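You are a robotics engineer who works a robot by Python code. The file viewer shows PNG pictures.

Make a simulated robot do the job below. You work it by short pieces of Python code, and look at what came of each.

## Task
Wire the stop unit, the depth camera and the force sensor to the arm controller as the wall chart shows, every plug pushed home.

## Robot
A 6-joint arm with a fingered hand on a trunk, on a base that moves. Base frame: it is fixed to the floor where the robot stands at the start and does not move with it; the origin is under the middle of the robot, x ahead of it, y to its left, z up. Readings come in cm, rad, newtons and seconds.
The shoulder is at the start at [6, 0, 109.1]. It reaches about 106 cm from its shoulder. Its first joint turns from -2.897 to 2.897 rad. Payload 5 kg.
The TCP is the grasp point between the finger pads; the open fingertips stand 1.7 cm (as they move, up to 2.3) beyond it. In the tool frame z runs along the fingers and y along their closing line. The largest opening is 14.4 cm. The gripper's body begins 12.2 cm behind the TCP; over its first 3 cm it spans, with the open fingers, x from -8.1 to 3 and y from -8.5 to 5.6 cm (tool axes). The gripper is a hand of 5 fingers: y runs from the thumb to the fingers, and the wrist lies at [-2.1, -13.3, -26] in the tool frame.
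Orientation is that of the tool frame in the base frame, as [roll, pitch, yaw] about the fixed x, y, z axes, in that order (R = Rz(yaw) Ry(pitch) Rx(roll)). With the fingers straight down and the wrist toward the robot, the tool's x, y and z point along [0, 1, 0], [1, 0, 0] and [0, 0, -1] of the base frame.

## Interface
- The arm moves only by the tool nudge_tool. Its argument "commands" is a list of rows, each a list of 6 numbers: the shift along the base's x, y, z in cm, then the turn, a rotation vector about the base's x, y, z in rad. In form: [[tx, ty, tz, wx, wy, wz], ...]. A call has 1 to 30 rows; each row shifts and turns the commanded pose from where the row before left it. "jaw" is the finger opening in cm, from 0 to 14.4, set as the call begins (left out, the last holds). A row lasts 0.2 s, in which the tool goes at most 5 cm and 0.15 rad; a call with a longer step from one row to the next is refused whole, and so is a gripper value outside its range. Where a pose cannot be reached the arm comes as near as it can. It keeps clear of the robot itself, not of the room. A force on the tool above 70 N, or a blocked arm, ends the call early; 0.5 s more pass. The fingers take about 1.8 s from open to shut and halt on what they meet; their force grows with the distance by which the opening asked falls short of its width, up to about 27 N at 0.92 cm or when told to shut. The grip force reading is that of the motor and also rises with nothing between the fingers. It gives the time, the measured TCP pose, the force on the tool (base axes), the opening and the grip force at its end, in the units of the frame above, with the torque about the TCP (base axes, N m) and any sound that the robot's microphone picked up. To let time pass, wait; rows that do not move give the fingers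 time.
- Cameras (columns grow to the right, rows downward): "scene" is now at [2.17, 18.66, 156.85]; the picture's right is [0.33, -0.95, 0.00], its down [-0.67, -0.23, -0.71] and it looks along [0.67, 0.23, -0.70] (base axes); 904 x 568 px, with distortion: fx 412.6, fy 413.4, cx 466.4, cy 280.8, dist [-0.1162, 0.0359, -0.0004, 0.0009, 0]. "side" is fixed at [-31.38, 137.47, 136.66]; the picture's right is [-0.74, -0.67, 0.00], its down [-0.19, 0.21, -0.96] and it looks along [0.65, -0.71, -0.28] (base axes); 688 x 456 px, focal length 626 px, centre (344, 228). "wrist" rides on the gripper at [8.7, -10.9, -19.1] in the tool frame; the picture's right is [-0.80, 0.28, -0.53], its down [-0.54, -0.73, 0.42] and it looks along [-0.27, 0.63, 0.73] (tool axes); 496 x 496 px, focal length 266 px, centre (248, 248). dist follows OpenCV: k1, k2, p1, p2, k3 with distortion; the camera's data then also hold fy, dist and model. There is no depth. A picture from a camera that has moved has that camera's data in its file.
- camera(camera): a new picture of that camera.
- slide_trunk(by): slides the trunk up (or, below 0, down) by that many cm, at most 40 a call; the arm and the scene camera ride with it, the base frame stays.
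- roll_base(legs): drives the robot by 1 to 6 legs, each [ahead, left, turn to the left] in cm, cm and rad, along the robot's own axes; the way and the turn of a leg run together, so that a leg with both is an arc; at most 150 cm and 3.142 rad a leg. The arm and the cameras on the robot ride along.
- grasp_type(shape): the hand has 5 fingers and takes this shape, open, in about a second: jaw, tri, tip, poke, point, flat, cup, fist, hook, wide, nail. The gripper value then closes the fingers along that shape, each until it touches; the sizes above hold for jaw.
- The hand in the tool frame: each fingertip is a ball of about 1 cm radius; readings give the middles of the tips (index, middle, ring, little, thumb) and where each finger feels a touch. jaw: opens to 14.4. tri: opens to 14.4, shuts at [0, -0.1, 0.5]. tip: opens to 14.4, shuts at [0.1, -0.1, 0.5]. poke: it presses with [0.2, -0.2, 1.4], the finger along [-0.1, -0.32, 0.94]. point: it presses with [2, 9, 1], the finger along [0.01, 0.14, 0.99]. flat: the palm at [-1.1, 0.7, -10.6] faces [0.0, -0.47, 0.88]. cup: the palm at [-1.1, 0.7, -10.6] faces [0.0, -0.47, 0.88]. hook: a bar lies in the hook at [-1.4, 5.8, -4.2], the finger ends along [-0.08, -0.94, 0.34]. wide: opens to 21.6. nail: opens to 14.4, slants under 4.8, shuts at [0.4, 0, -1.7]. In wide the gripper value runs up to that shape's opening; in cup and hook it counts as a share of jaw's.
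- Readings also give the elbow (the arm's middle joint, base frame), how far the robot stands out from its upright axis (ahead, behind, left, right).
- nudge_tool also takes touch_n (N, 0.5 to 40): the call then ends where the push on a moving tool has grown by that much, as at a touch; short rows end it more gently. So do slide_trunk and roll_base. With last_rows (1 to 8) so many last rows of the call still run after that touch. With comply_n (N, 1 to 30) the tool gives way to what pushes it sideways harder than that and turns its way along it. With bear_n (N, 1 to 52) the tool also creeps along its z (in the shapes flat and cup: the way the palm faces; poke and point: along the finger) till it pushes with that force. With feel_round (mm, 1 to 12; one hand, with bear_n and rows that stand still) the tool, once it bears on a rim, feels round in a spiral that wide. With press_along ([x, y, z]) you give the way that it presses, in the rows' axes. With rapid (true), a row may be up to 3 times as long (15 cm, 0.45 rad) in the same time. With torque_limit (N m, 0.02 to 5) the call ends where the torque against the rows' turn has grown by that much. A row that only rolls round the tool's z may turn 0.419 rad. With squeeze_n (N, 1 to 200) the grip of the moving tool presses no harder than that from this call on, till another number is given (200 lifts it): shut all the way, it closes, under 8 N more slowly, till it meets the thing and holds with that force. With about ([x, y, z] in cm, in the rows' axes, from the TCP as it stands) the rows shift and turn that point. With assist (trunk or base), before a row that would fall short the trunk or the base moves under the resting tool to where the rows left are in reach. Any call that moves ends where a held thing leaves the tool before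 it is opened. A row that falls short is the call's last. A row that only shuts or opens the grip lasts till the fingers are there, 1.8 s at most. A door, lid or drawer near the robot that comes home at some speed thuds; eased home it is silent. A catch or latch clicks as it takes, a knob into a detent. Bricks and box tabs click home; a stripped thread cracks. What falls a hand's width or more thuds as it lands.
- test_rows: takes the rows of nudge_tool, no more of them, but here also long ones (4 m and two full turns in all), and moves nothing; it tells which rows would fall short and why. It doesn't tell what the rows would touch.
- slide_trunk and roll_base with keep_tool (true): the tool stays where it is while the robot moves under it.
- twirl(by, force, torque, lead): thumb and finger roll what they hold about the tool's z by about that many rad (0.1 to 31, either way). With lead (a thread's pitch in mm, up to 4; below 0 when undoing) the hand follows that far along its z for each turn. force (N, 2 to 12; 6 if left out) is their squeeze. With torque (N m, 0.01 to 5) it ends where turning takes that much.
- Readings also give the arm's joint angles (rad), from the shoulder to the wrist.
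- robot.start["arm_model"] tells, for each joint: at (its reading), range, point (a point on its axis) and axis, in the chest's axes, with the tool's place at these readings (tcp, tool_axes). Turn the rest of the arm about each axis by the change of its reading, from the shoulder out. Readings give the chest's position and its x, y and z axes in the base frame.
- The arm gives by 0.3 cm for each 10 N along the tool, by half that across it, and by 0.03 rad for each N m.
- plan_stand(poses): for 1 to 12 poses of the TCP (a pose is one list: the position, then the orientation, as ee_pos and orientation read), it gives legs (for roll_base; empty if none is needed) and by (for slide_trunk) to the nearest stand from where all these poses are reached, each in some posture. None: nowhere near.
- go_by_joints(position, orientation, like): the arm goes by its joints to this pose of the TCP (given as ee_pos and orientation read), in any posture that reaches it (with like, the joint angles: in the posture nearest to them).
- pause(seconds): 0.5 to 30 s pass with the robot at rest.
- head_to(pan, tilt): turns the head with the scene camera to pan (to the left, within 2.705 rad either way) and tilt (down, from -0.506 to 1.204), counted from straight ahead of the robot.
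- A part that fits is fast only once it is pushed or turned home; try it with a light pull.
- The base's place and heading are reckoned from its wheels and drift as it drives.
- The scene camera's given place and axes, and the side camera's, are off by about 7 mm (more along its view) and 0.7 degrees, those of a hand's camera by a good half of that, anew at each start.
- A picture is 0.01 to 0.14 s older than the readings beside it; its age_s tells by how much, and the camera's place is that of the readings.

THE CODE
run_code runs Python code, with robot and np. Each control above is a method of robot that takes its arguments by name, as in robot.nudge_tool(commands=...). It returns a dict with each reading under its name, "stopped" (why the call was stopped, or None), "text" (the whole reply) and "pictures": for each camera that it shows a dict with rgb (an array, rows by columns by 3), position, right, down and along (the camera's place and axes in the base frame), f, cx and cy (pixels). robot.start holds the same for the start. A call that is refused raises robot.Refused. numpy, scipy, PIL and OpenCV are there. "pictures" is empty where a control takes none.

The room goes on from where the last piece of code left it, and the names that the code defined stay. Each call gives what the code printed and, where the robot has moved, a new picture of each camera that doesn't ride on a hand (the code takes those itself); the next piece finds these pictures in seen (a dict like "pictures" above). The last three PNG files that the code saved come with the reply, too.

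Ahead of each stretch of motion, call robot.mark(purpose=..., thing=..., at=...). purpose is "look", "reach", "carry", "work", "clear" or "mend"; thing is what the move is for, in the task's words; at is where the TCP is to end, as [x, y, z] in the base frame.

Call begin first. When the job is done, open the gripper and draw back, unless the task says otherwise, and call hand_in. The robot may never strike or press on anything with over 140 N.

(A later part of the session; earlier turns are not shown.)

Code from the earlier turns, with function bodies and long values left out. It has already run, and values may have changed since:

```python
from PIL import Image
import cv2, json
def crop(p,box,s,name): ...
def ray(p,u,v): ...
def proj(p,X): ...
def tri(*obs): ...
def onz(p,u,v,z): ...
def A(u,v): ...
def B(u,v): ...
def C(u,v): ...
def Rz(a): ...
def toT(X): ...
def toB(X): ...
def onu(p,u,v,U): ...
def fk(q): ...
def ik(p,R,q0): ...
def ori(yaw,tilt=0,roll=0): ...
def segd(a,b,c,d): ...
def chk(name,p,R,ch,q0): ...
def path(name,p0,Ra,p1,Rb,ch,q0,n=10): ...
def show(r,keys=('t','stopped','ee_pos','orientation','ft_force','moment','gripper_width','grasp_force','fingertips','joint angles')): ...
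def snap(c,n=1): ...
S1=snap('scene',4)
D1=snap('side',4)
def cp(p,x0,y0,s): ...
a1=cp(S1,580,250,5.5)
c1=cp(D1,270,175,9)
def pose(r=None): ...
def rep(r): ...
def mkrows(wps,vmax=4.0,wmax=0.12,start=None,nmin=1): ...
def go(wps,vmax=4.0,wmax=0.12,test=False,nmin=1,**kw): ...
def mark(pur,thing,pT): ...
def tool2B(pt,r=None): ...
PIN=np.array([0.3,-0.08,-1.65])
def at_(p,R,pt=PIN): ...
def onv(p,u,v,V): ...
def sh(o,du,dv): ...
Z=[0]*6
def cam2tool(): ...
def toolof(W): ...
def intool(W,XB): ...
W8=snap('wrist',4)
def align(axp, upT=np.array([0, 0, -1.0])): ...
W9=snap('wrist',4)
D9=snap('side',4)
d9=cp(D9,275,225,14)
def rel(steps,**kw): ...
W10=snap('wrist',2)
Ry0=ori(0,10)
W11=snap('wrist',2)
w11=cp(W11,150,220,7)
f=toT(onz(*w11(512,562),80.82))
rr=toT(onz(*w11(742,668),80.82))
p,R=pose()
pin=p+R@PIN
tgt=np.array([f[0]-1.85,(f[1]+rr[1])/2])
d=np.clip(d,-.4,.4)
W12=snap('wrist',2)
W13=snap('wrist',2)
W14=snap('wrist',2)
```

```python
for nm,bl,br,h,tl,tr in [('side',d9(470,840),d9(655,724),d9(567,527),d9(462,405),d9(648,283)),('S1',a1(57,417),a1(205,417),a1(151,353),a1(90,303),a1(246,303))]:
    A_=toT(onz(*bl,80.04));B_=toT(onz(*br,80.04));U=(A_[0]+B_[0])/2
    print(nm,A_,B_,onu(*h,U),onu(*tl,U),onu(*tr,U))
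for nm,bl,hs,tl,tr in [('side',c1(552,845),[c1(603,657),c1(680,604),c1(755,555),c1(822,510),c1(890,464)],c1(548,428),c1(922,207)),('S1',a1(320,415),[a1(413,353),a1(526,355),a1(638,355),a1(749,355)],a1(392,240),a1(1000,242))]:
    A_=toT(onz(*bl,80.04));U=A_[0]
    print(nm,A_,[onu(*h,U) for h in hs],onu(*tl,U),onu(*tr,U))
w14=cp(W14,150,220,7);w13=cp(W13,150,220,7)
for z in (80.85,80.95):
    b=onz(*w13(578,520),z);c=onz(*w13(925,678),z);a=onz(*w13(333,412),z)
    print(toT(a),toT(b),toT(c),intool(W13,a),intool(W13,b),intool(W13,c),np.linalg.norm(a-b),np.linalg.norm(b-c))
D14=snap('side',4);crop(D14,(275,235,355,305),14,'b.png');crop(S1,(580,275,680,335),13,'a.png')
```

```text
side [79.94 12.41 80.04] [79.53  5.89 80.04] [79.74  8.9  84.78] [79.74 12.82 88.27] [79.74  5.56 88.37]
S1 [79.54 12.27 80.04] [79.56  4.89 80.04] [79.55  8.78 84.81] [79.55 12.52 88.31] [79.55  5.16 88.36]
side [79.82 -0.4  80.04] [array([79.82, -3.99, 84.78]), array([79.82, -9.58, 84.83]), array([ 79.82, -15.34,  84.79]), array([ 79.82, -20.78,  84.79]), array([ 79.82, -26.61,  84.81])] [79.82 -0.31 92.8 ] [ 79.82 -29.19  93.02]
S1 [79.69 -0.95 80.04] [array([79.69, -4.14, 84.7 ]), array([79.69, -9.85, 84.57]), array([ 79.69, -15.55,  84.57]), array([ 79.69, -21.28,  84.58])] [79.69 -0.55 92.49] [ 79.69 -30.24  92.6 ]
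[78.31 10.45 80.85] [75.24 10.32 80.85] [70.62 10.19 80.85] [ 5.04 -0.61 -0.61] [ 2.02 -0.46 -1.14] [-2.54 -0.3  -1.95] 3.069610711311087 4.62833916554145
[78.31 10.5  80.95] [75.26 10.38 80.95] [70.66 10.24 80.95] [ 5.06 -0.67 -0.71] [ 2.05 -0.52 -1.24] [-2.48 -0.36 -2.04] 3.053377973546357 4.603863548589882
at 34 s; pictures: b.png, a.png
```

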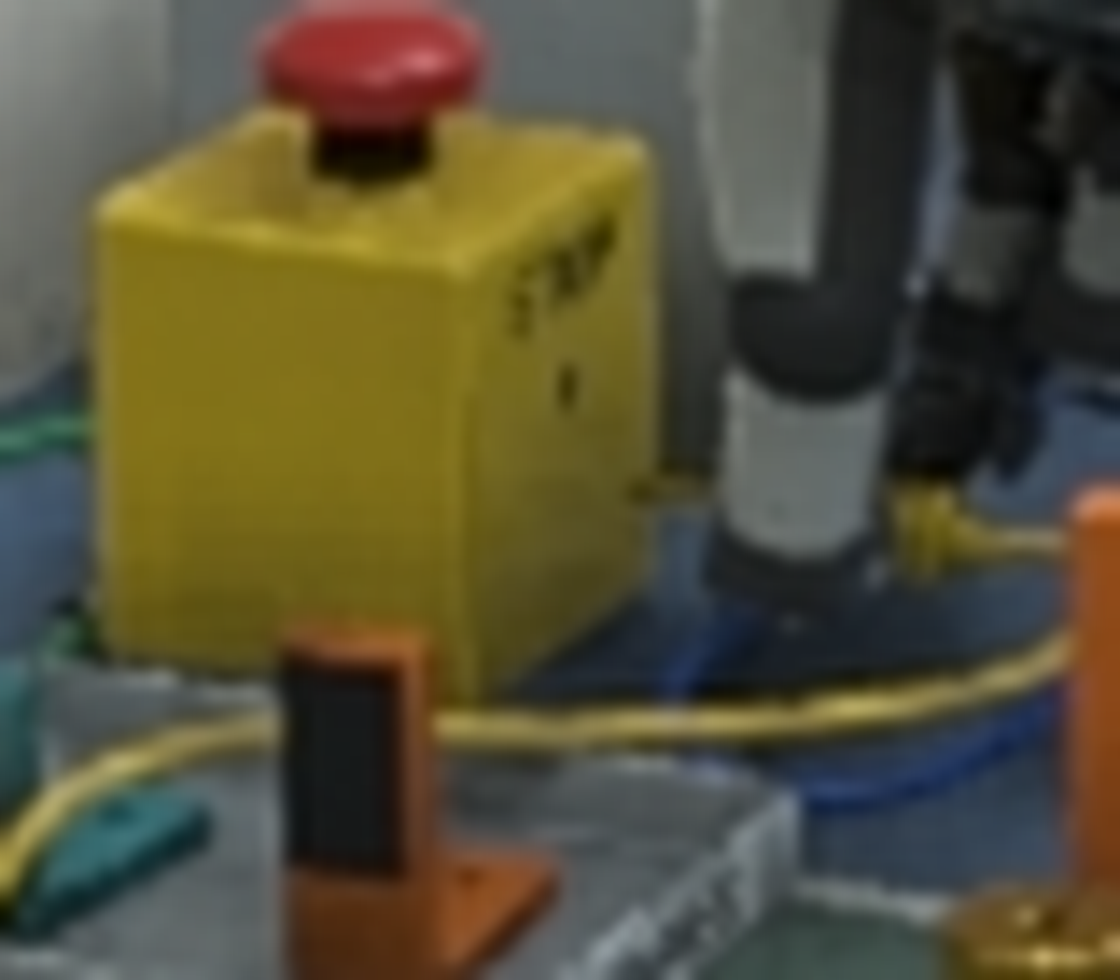

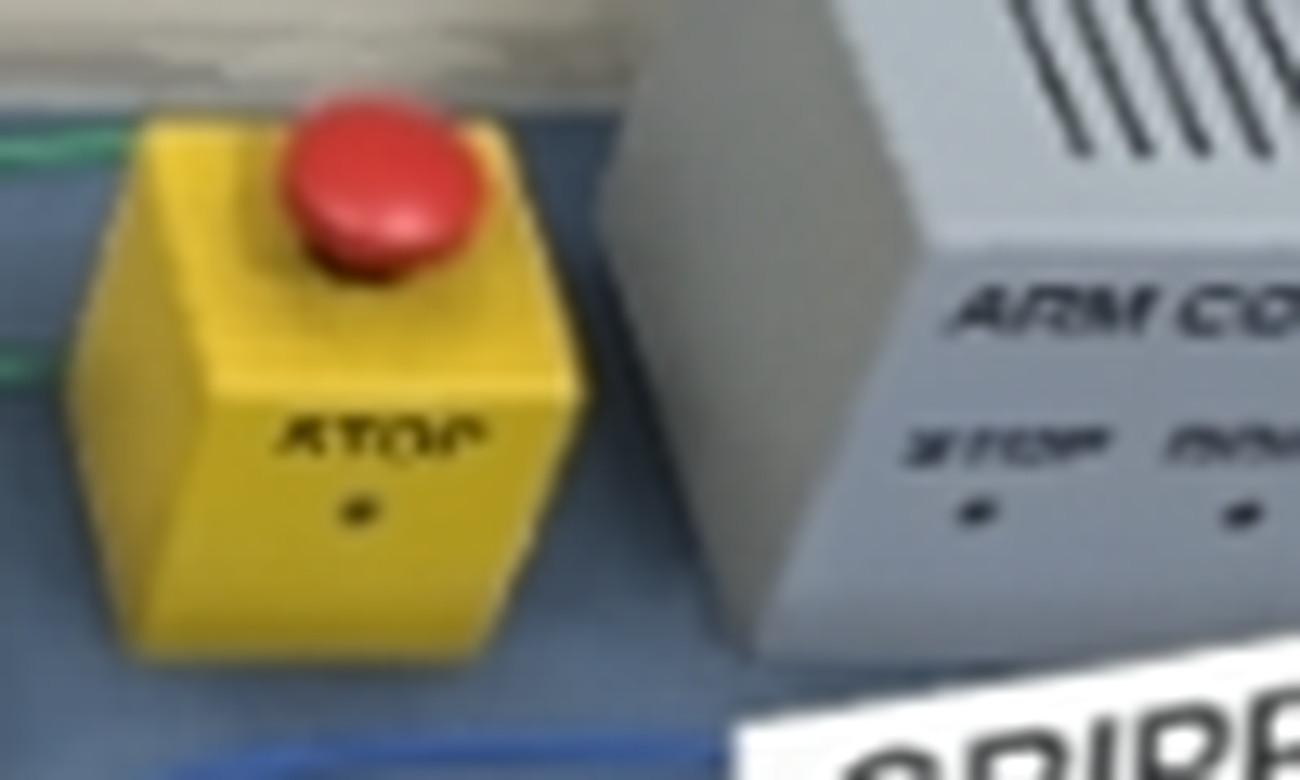

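```python
from scipy.ndimage import map_coordinates
def rectify(W,plane,val,a,b,res=0.02):
    A_=np.arange(a[0],a[1],res);B_=np.arange(b[0],b[1],res)
    aa,bb=np.meshgrid(A_,B_,indexing='ij')
    if plane=='z': X=np.stack([aa,bb,np.full_like(aa,val)],-1)
    else: X=np.stack([np.full_like(aa,val),bb,aa],-1)
    uv=proj(W,toB(X.reshape(-1,3)))
    im=np.stack([map_coordinates(W['rgb'][...,c].astype(float),[uv[:,1],uv[:,0]],order=3,mode='nearest') for c in range(3)],-1).reshape(aa.shape+(3,))
    return im.clip(0,255),A_,B_
def edge(prof,x):
    lo,hi=prof[:8].mean(),prof[-8:].mean();s=(prof-lo)/(hi-lo)
    return x[0]+(1-s.clip(0,1)).sum()*(x[1]-x[0])
for nm,W in [('W8',W8),('W9',W9),('W10',W10),('W11',W11),('W14',W14)]:
    yel=lambda im:(im[...,0]+im[...,1])/2-im[...,2]
    im,A_,B_=rectify(W,'z',88.3,(79.2,80.2),(6.3,8.0));e1=edge(yel(im).mean(0),B_)
    im,A_,B_=rectify(W,'z',80.04,(80,84),(13.8,15.5));e2=edge(yel(im).mean(0),B_)
    print(nm,toT(W['position']),round(e1,2),round(e2,2),round((e1+e2)/2,2))
```

```text
W8 [ 74.28  31.28 111.68] 7.09 14.63 10.86
W9 [ 78.98  19.9  105.18] 7.17 14.75 10.96
W10 [ 80.01  19.7  104.74] 7.14 14.72 10.93
W11 [ 78.83  21.   102.38] 7.0 14.68 10.84
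W14 [ 78.01  20.77 102.06] 6.91 14.67 10.79
at 34 s; pictures: none, as the robot has not moved
```

```python
d14=cp(D14,275,235,14)
a,e=tri(w14(333,412),sh(d14(628,492),1.36,3.05));print(toT(a),e,intool(W14,a))
c,e=tri(w14(925,682),sh(d14(990,536),1.36,3.05));print(toT(c),e,intool(W14,c))
TIP=np.array([5.04,-0.62,-0.63]);b=np.array([-2.52,-0.33,-1.97]);AXP=(TIP-b)/np.linalg.norm(TIP-b);print(AXP)
Ri=align(AXP)
mark('carry','yellow stop lead plug',at_([77.7,10.8,84.8],Ri,TIP)[0])
go([at_([77.7,10.8,84.8],Ri,TIP)],vmax=.6,wmax=.03,jaw=0,squeeze_n=24)
print(toT(tool2B(TIP)))
W15=snap('wrist',3);D15=snap('side',4)
crop(W15,(150,200,290,340),7,'a.png');crop(D15,(275,225,355,295),14,'b.png')
```

```text
[77.46 10.33 82.82] [0.01, 0.01] [ 4.98 -0.43 -0.28]
[70.1  10.65 83.41] [0.26, 0.26] [-2.17 -0.71 -2.14]
[ 0.98 -0.04  0.17]
t 35.6 stop None TCP [72.81 10.34 83.31] yaw -1.7 z [ 0.17  0.   -0.98] F [ 0.89 -0.18  0.5 ] M [ 0.01 -0.03  0.01] w 0.92 g 11.0
   tips [0.43, 1.37, -1.57] [0.33, -1.66, -1.76] q [-0.286, 0.862, 0.0, 1.583, -1.227, 0.935, 2.122] chz 117.57
   > touch: [[0.41, 0.64, -1.51], -, -, -, [0.25, -0.93, -1.58]]
   > joints allow a turn about the tool's z of: [2.443, -1.047]
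[77.69 10.82 84.8 ]
at 36 s; pictures: scene, side, a.png, b.png
```

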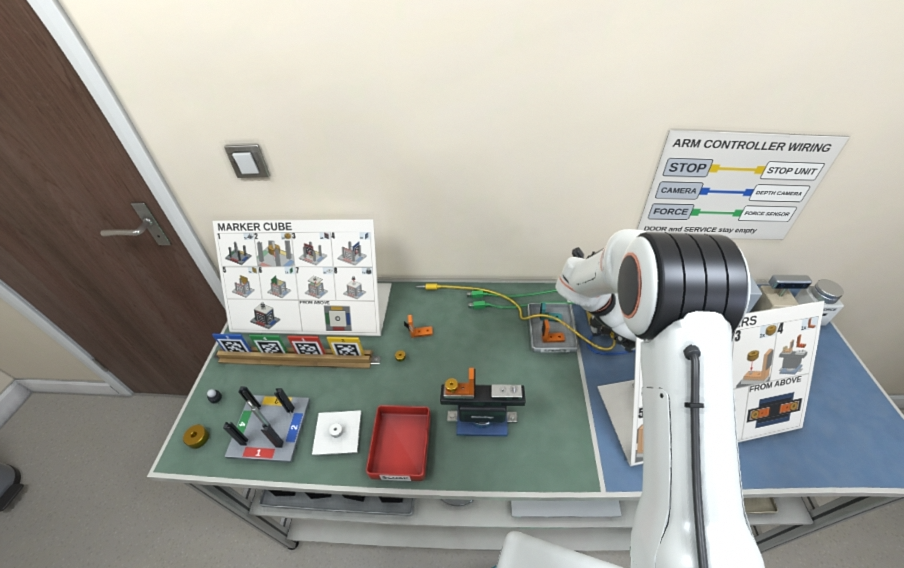

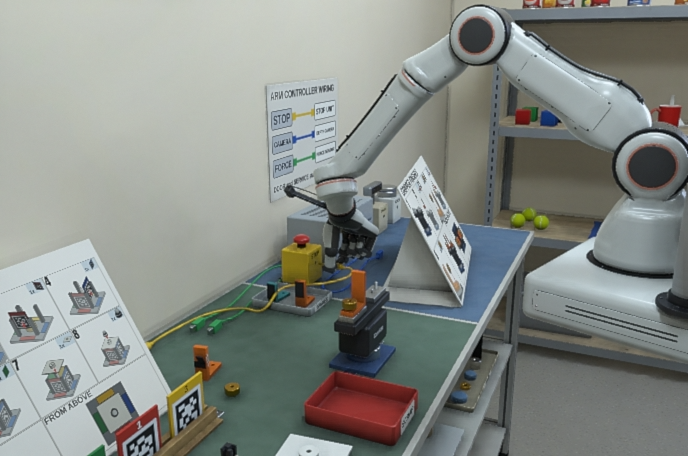

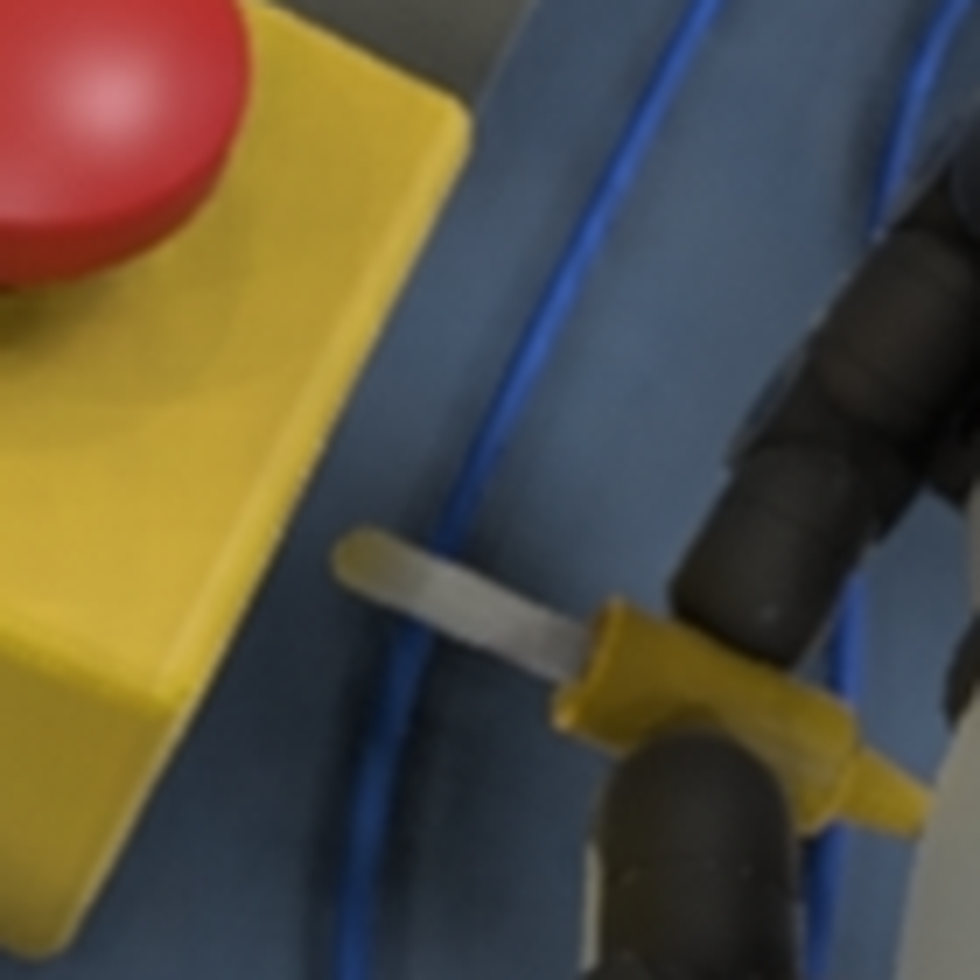

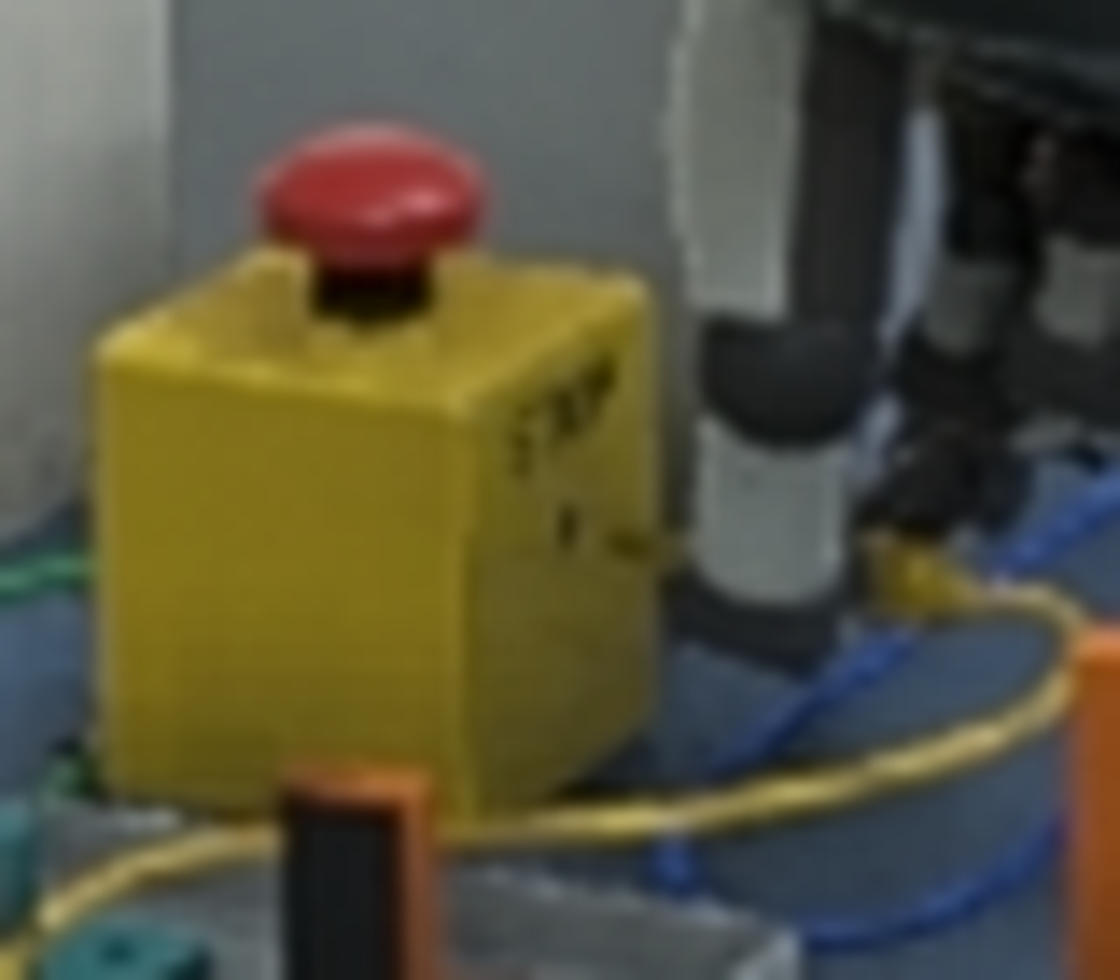

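```python
def diffim(Da,Db,box,s,name,marks=()):
    x0,y0,x1,y1=box
    a=Da['rgb'][y0:y1,x0:x1].astype(float);b=Db['rgb'][y0:y1,x0:x1].astype(float)
    d=np.clip(128+3*(a-b),0,255)
    im=np.concatenate([np.clip(a*1.6,0,255),d],1).astype(np.uint8)
    im=cv2.resize(im,None,fx=s,fy=s,interpolation=cv2.INTER_CUBIC)
    for m in marks:
        for k in (0,1): cv2.drawMarker(im,(int((m[0]+.5-x0+k*(x1-x0))*s),int((m[1]+.5-y0)*s)),(255,0,0),0,8,1)
    Image.fromarray(im).save(name)
off=np.array([1.36,3.05])
line=[proj(D15,toB([u,10.8,84.8]))-off for u in (78.5,77.7,76.7,75.7,71.4,70.2)]
print(line)
diffim(D15,D1,(310,254,328,272),36,'a.png',line)
diffim(D9,D1,(310,254,328,272),36,'b.png',line)
diffim(D15,D1,(310,250,352,280),16,'c.png',line)
```

```text
[array([314.63, 262.07]), array([317.54, 262.53]), array([321.2 , 263.09]), array([324.88, 263.66]), array([340.91, 266.15]), array([345.45, 266.85])]
at 36 s; pictures: a.png, b.png, c.png
```

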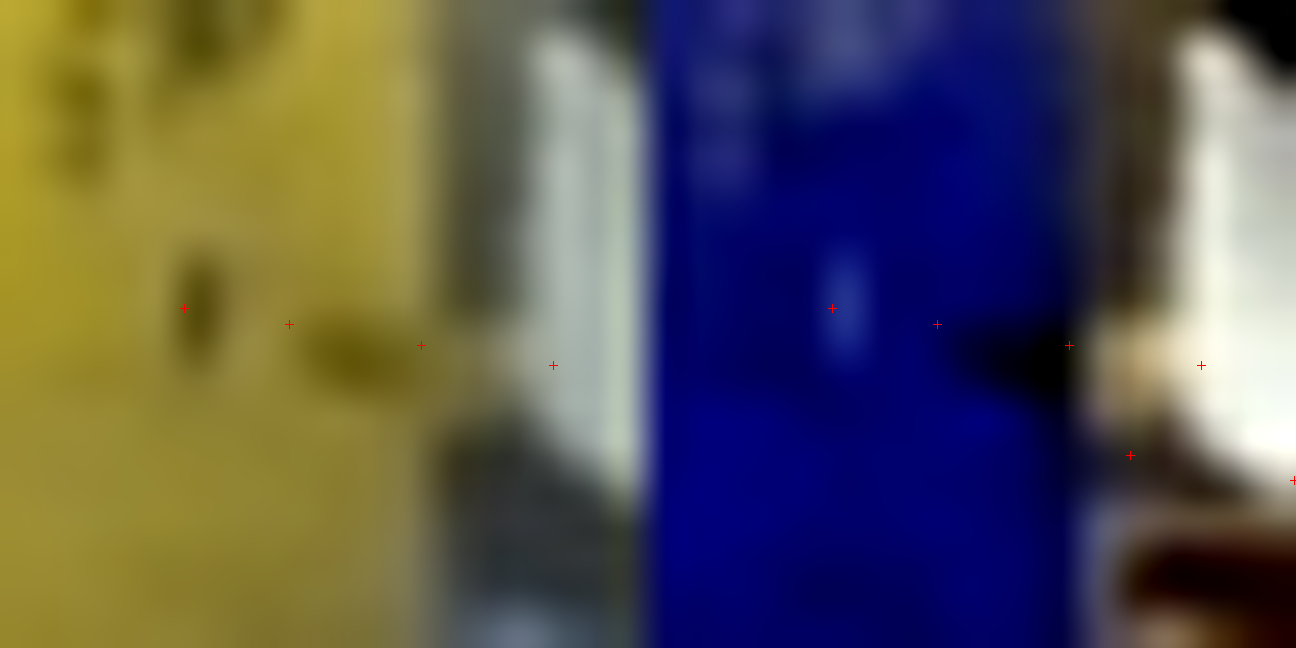

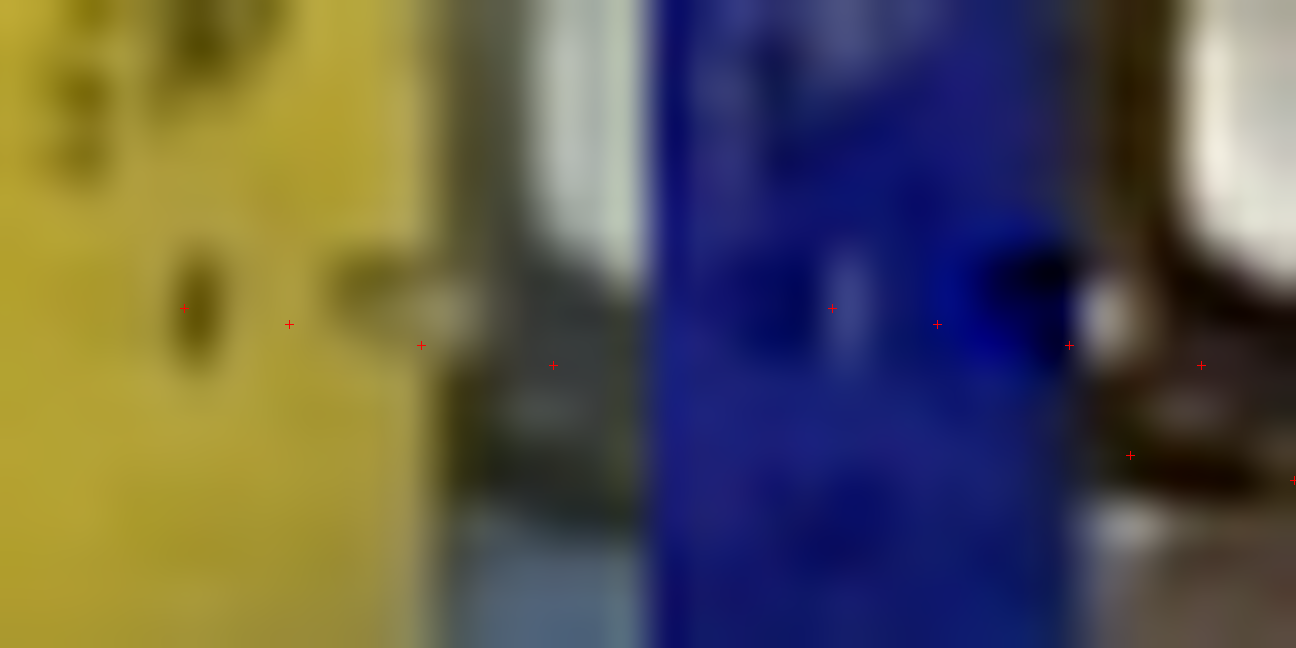

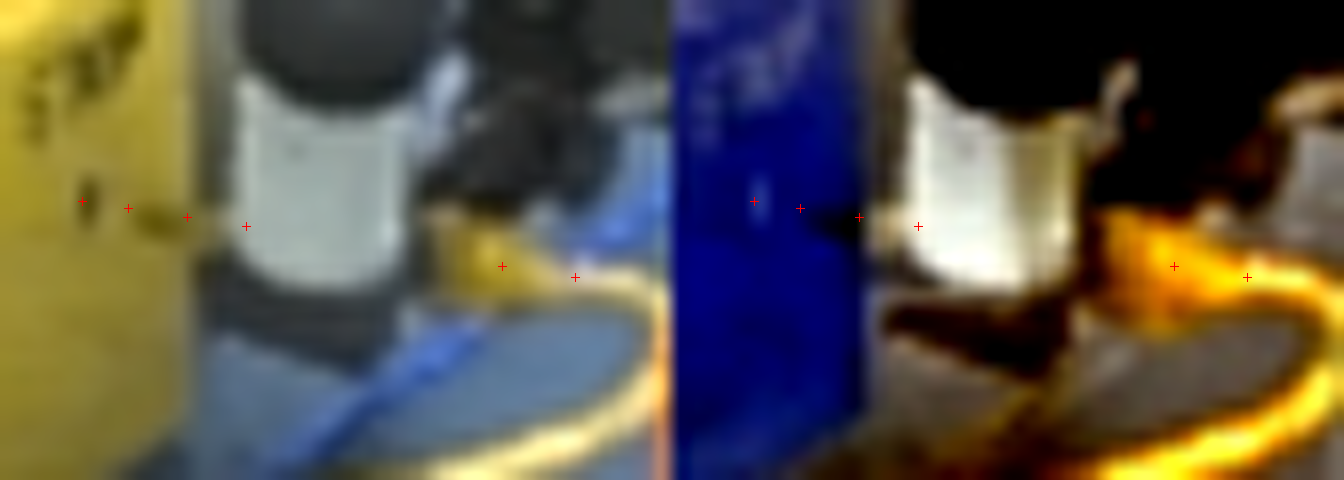

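```python
mark('work','yellow plug into the stop unit',[76.7,10.4,83.4])
r=rel([[.2,.04,.08],[.15,.03,.05]]+[[.08,0,0]]*14,touch_n=2)
W16=snap('wrist',2);D16=snap('side',3)
crop(W16,(150,200,290,340),7,'a.png');diffim(D16,D1,(310,250,352,280),16,'c.png',line)
```

```text
t 39.3 stop None TCP [74.29 10.3  83.36] yaw -2.2 z [ 0.18 -0.   -0.98] F [-0.74  0.97  0.5 ] M [-0.03 -0.01  0.06] w 0.85 g 24.3
   tips [0.38, 1.32, -1.58] [0.33, -1.66, -1.76] q [-0.288, 0.89, 0.0, 1.524, -1.211, 0.956, 2.093] chz 117.57
   > touch: [[0.33, 0.58, -1.46], -, -, -, [0.41, -0.91, -1.64]]
   > joints allow a turn about the tool's z of: [1.571, -1.047]
   plug tip [79.16 10.74 84.88]
at 39 s; pictures: scene, side, a.png, c.png
```

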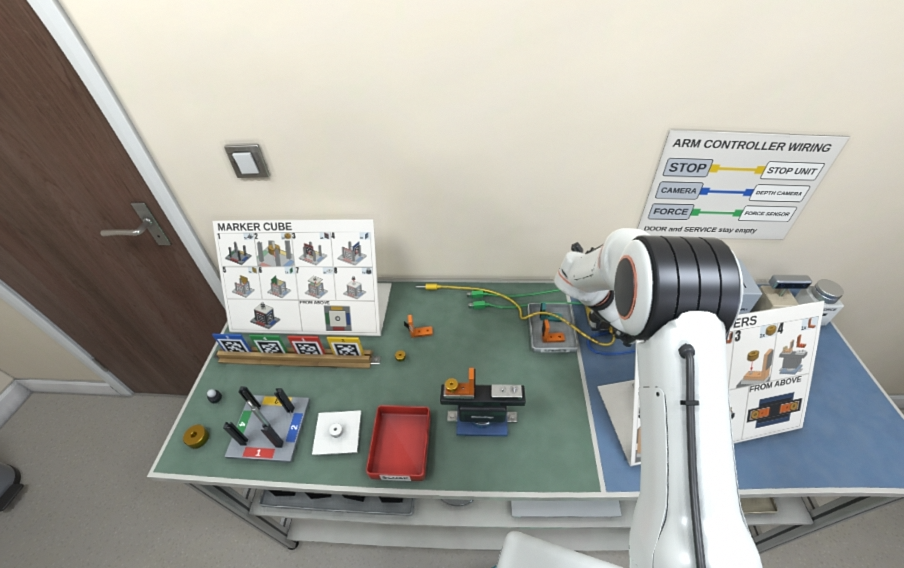

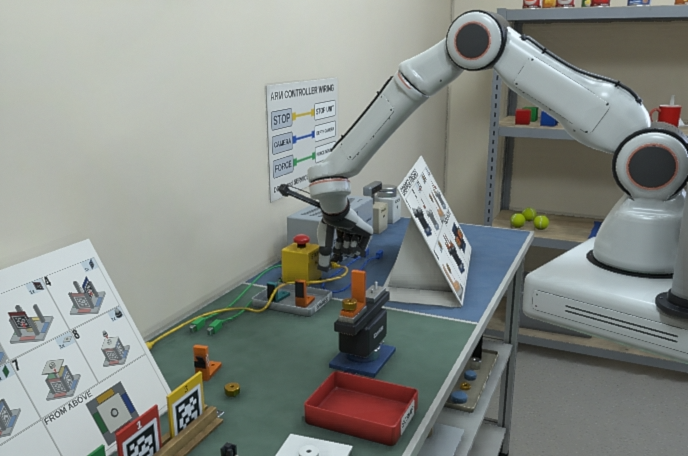

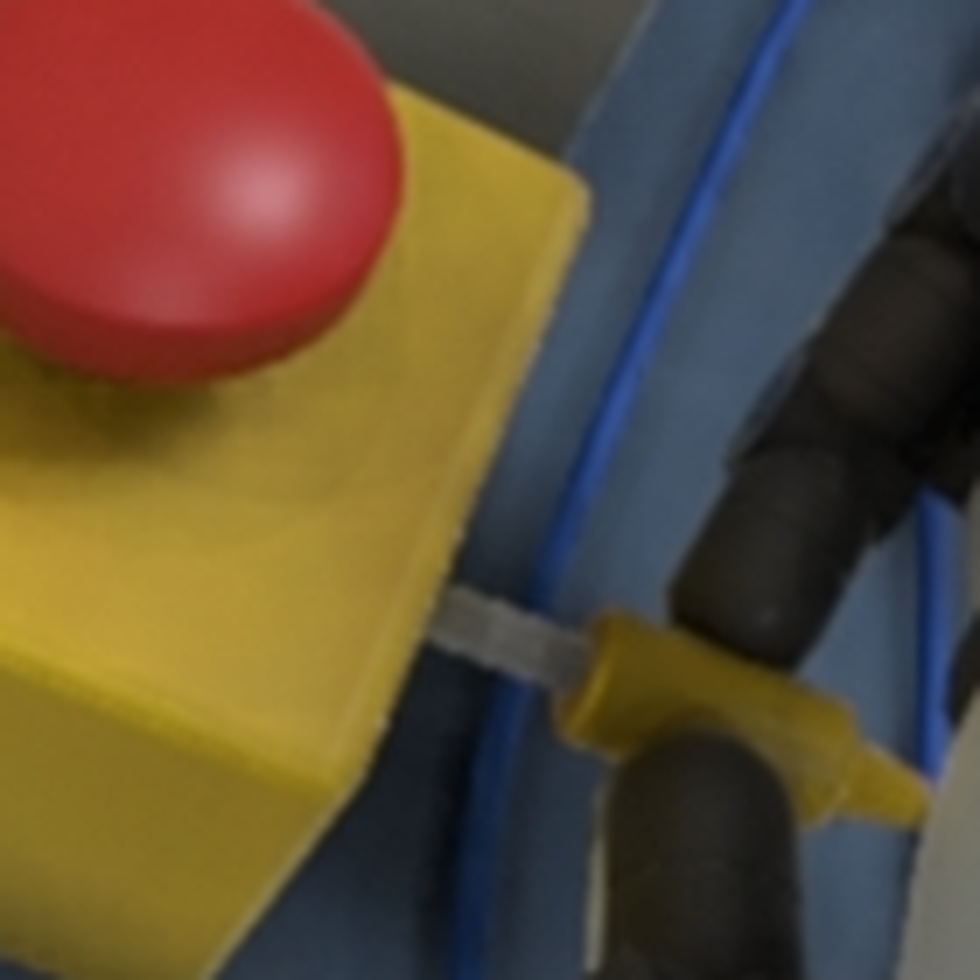

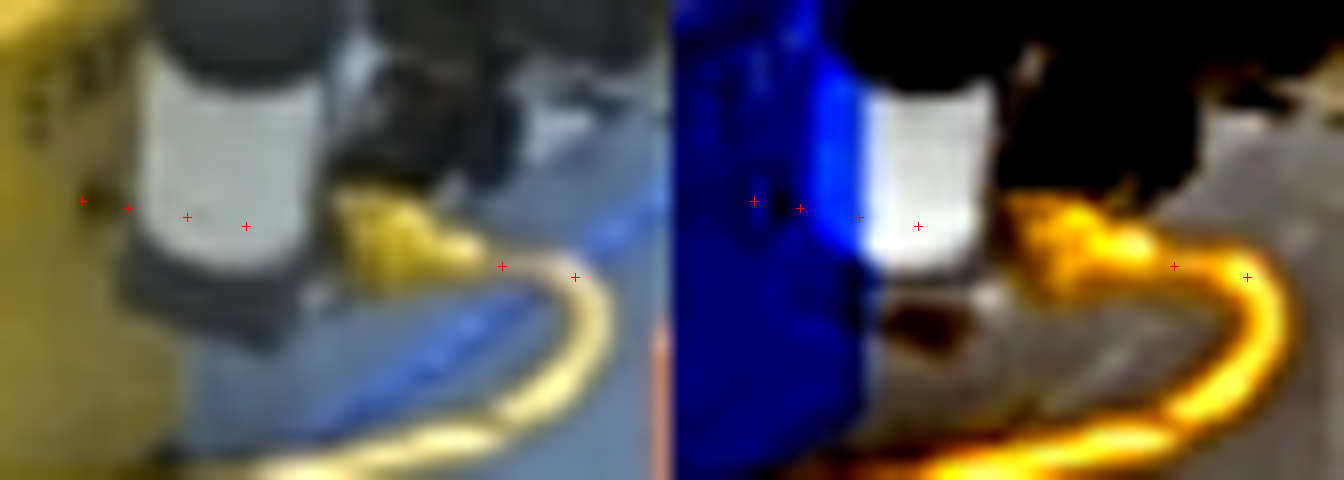

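```python
r=rel([[.12,.07,-.02]]*3+[[.16,0,0]]*15,touch_n=9)
W17=snap('wrist',2);D17=snap('side',3)
crop(W17,(150,200,290,340),7,'a.png');crop(D17,(275,225,355,295),14,'b.png')
```

```text
t 40.9 stop stopped in row 6: the force on the tool changed by as much as was asked; the commanded pose now lies on the row's line, as far along as the tool got TCP [74.56 10.4  83.49] yaw -2.3 z [ 0.18 -0.   -0.98] F [-3.17  1.24  0.  ] M [ 0.01 -0.06 -0.05] w 0.85 g 24.1
   tips [0.38, 1.32, -1.58] [0.33, -1.66, -1.76] q [-0.29, 0.895, 0.0, 1.515, -1.208, 0.962, 2.091] chz 117.57
   > touch: [[0.46, 0.62, -1.52], -, -, -, [0.44, -0.88, -1.58]]
   > joints allow a turn about the tool's z of: [1.571, -1.047]
   > stopped in row 6: the force on the tool changed by as much as was asked; the commanded pose now lies on the row's line, as far along as the tool got
   plug tip [79.43 10.82 85.02]
at 41 s; pictures: scene, side, a.png, b.png
```

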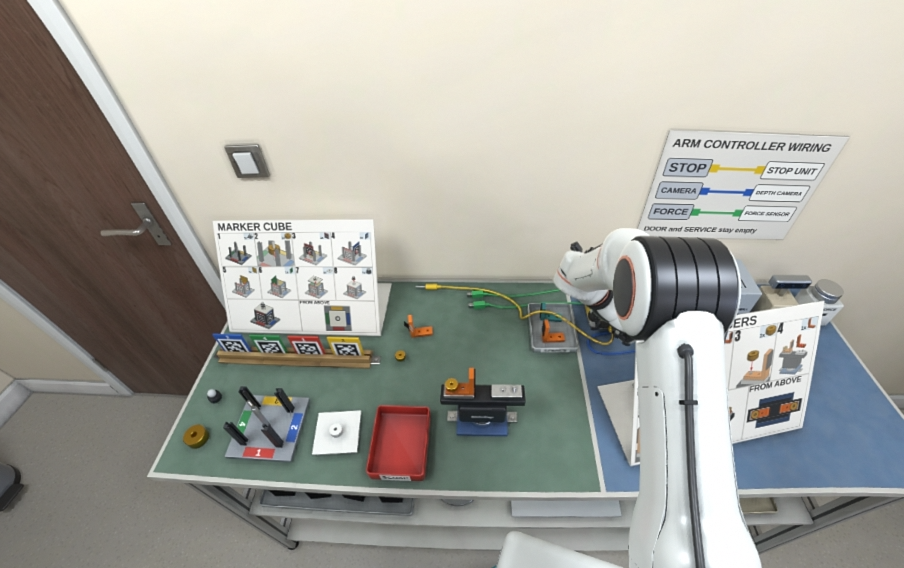

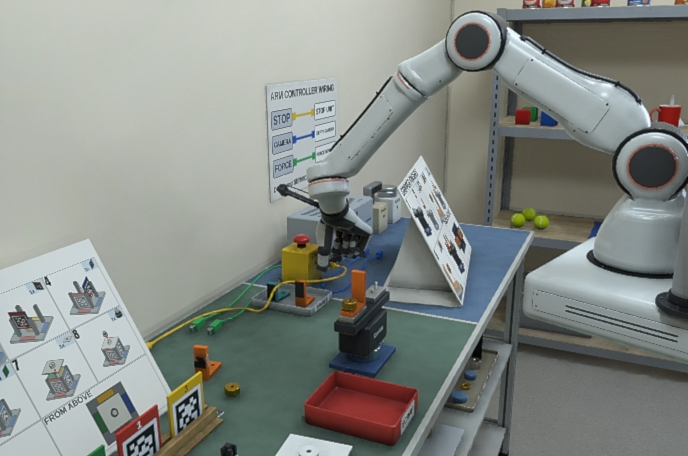

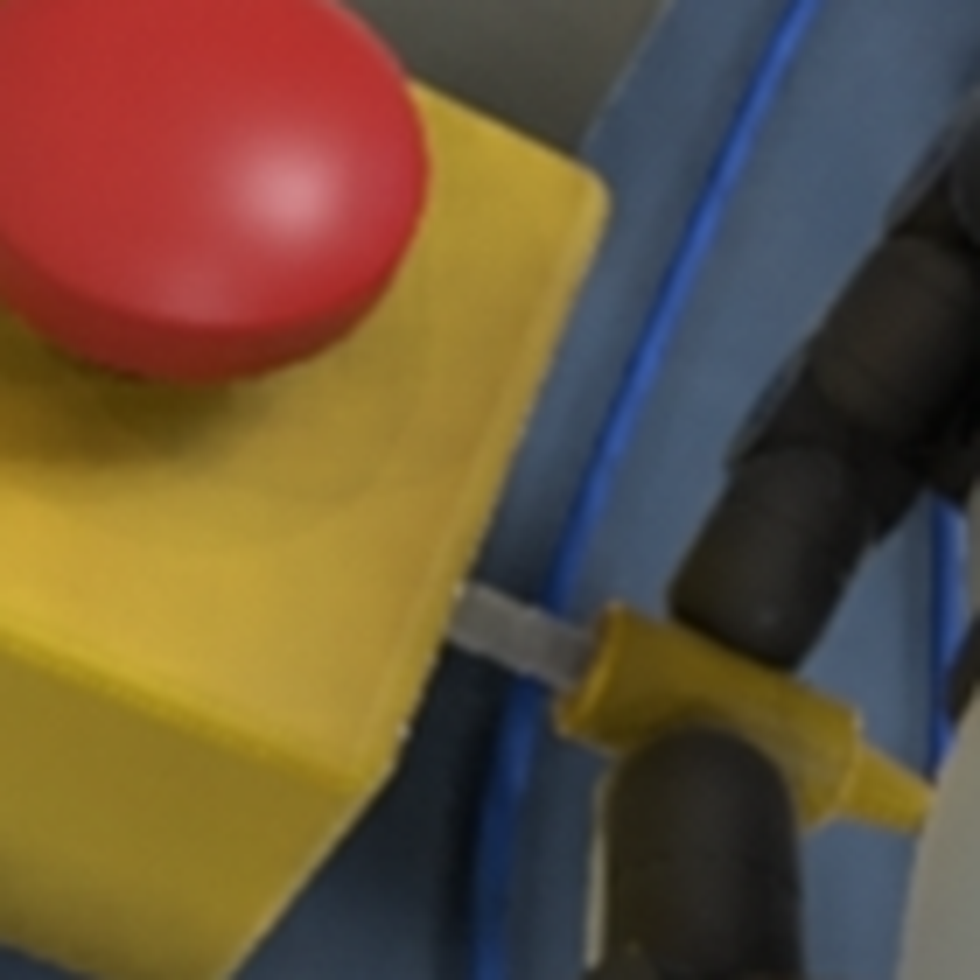

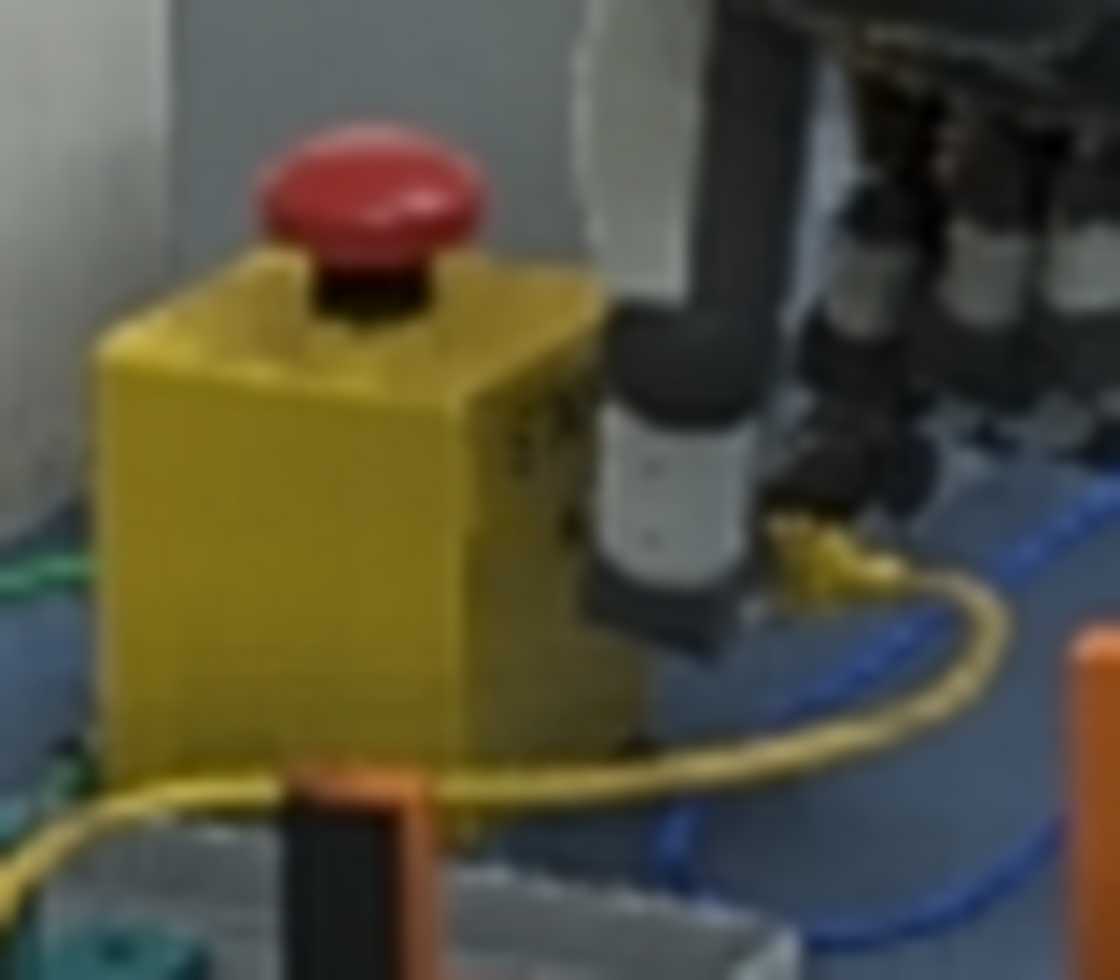

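```python
w17=cp(W17,150,200,7)
print(toT(onz(*w17(457,612),84.8)),toT(onz(*w17(580,668),84.85)),toT(onz(*w17(925,813),84.95)))
def rect(W,z,a,b,name,res=0.02,lines=()):
    im,A_,B_=rectify(W,'z',z,a,b,res)
    im=(255*(im/255)**.7).astype(np.uint8)[::-1,::-1].copy()
    for U in np.arange(np.ceil(a[0]),a[1]):
        y=int((a[1]-U)/res);cv2.line(im,(0,y),(12,y),(255,255,255),1);cv2.putText(im,str(int(U)),(14,y+4),0,.4,(255,255,255),1)
    for V in np.arange(np.ceil(b[0]),b[1]):
        x=int((b[1]-V)/res);cv2.line(im,(x,0),(x,12),(255,255,255),1);cv2.putText(im,str(int(V)),(x-8,24),0,.4,(255,255,255),1)
    for V in lines:
        x=int((b[1]-V)/res);cv2.line(im,(x,0),(x,im.shape[0]),(255,0,0),1)
    if name: Image.fromarray(im).save(name)
    return im
Image.fromarray(np.concatenate([rect(W,84.85,(69,80),(8,14),None,.013,[10.9]) for W in (W15,W16,W17)],1)).save('a.png')
print(robot.nudge_tool(commands=[Z]*4)['text'])
```

```text
[77.89 10.9  84.8 ] [76.33 10.94 84.85] [71.83 10.87 84.95]
t: 41.7
ee_pos: [67.74, 32.85, 83.49]
orientation: [-3.137, -0.177, 0.274]
ft_force: [-3.2, -0.4, 0.9]
mean force: [-3.24, -0.48, 1.01]
moment: [0.0, -0.1, 0.01]
gripper_width: 0.85
grasp_force: 24.2
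shape: nail
fingertips: [[0.38, 1.32, -1.58], [-1.21, -0.32, -8.36], [-3.53, -0.62, -9.43], [-5.28, -0.68, -10.12], [0.33, -1.66, -1.76]]
touch: [[0.37, 0.58, -1.52], -, -, -, [0.44, -0.93, -1.57]]
joint angles: [-0.29, 0.895, 0.0, 1.513, -1.208, 0.962, 2.089]
elbow: [28.29, 35.01, 136.82]
joints allow a turn about the tool's z of: [1.571, -1.047]
trunk travel left (down, up): [-58.5, 0.5]
robot x, y, heading: [-6.7, 26.94, -0.003]
stands out: [77.1, 31.9, 31.9, 31.9]
chest position: [-6.38, 26.9, 117.57]
chest axes: [[1.0, -0.0071, -0.0013], [0.0071, 1.0, -0.0008], [0.0013, 0.0008, 1.0]]
head pan, tilt: [0.332, 0.782]
at 42 s; pictures: scene, side, a.png
```

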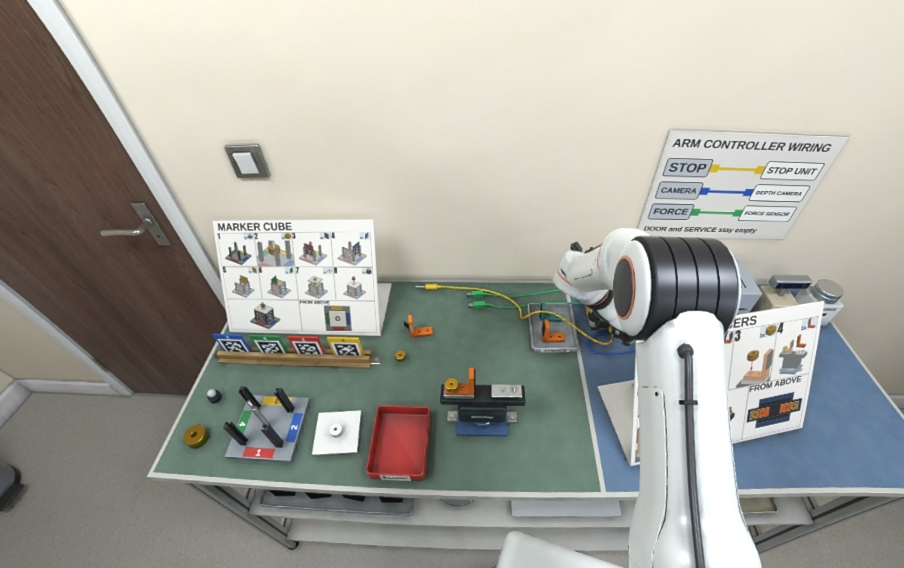

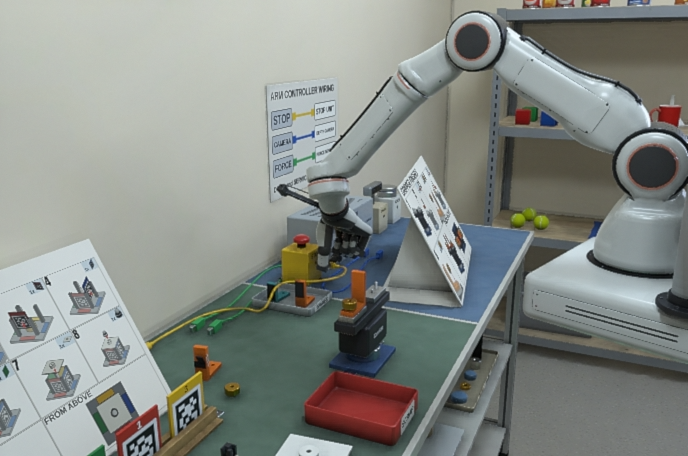

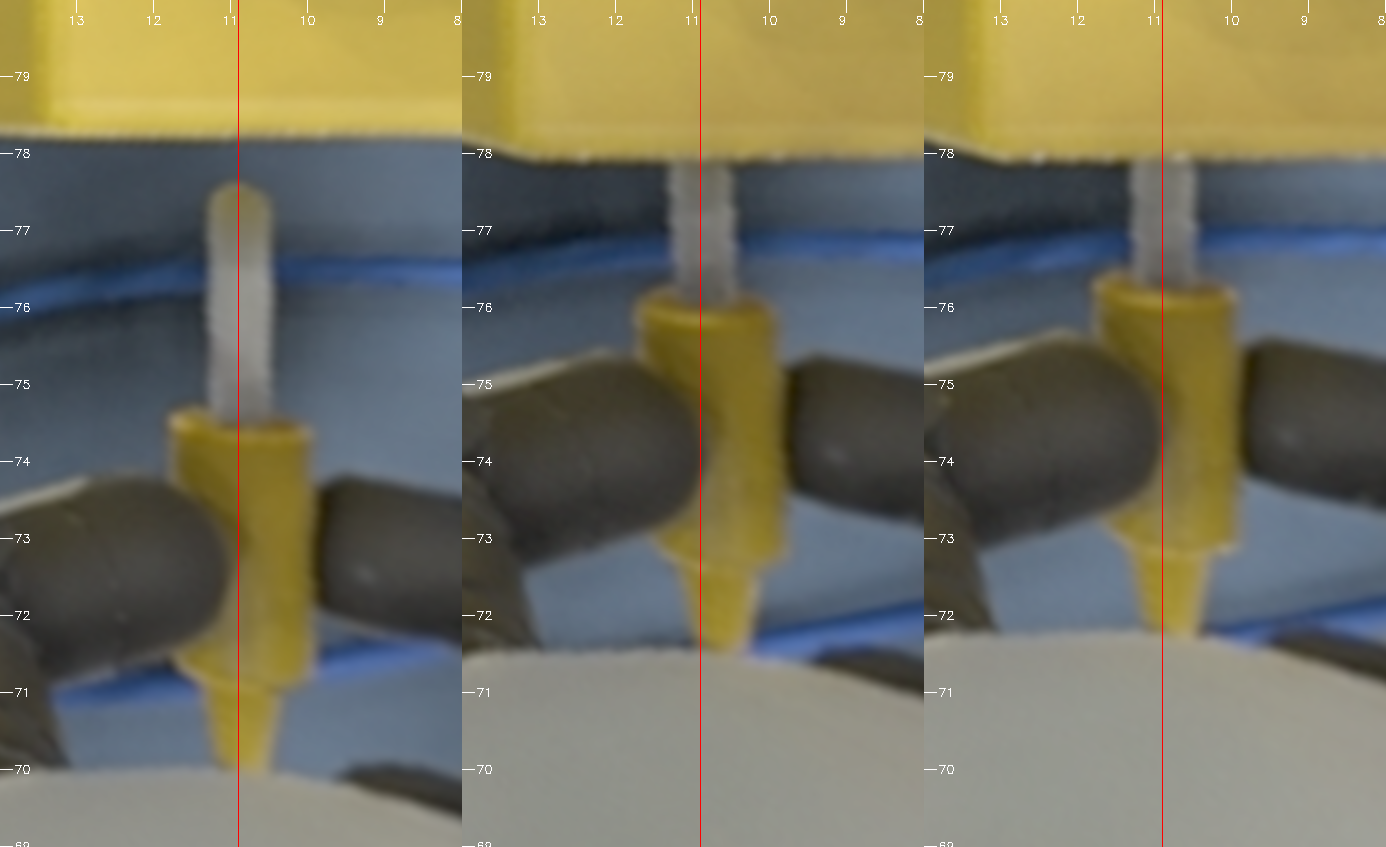

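```python
UB=toB([1,0,0]).round(4).tolist()
r=rel([[0,0,0]]*10,bear_n=14,press_along=UB)
W18=snap('wrist',2);D18=snap('side',3)
crop(W18,(150,200,290,340),7,'a.png');crop(D18,(275,225,355,295),14,'b.png')
```

```text
t 44.1 stop None TCP [74.71 10.42 83.28] yaw -2.6 z [ 0.18 -0.01 -0.98] F [-15.95   1.38   4.4 ] M [ 0.   -0.28 -0.05] w 0.86 g 23.7
   tips [0.38, 1.32, -1.58] [0.18, -1.62, -1.92] q [-0.29, 0.906, 0.0, 1.497, -1.203, 0.97, 2.082] chz 117.7
   > mean force: [-11.58, -3.18, 2.6]
   > touch: [[0.39, 0.7, -1.63], -, -, -, [0.36, -0.94, -1.54]]
   > joints allow a turn about the tool's z of: [1.396, -1.047]
   plug tip [79.58 10.82 84.8 ]
at 44 s; pictures: scene, side, a.png, b.png
```

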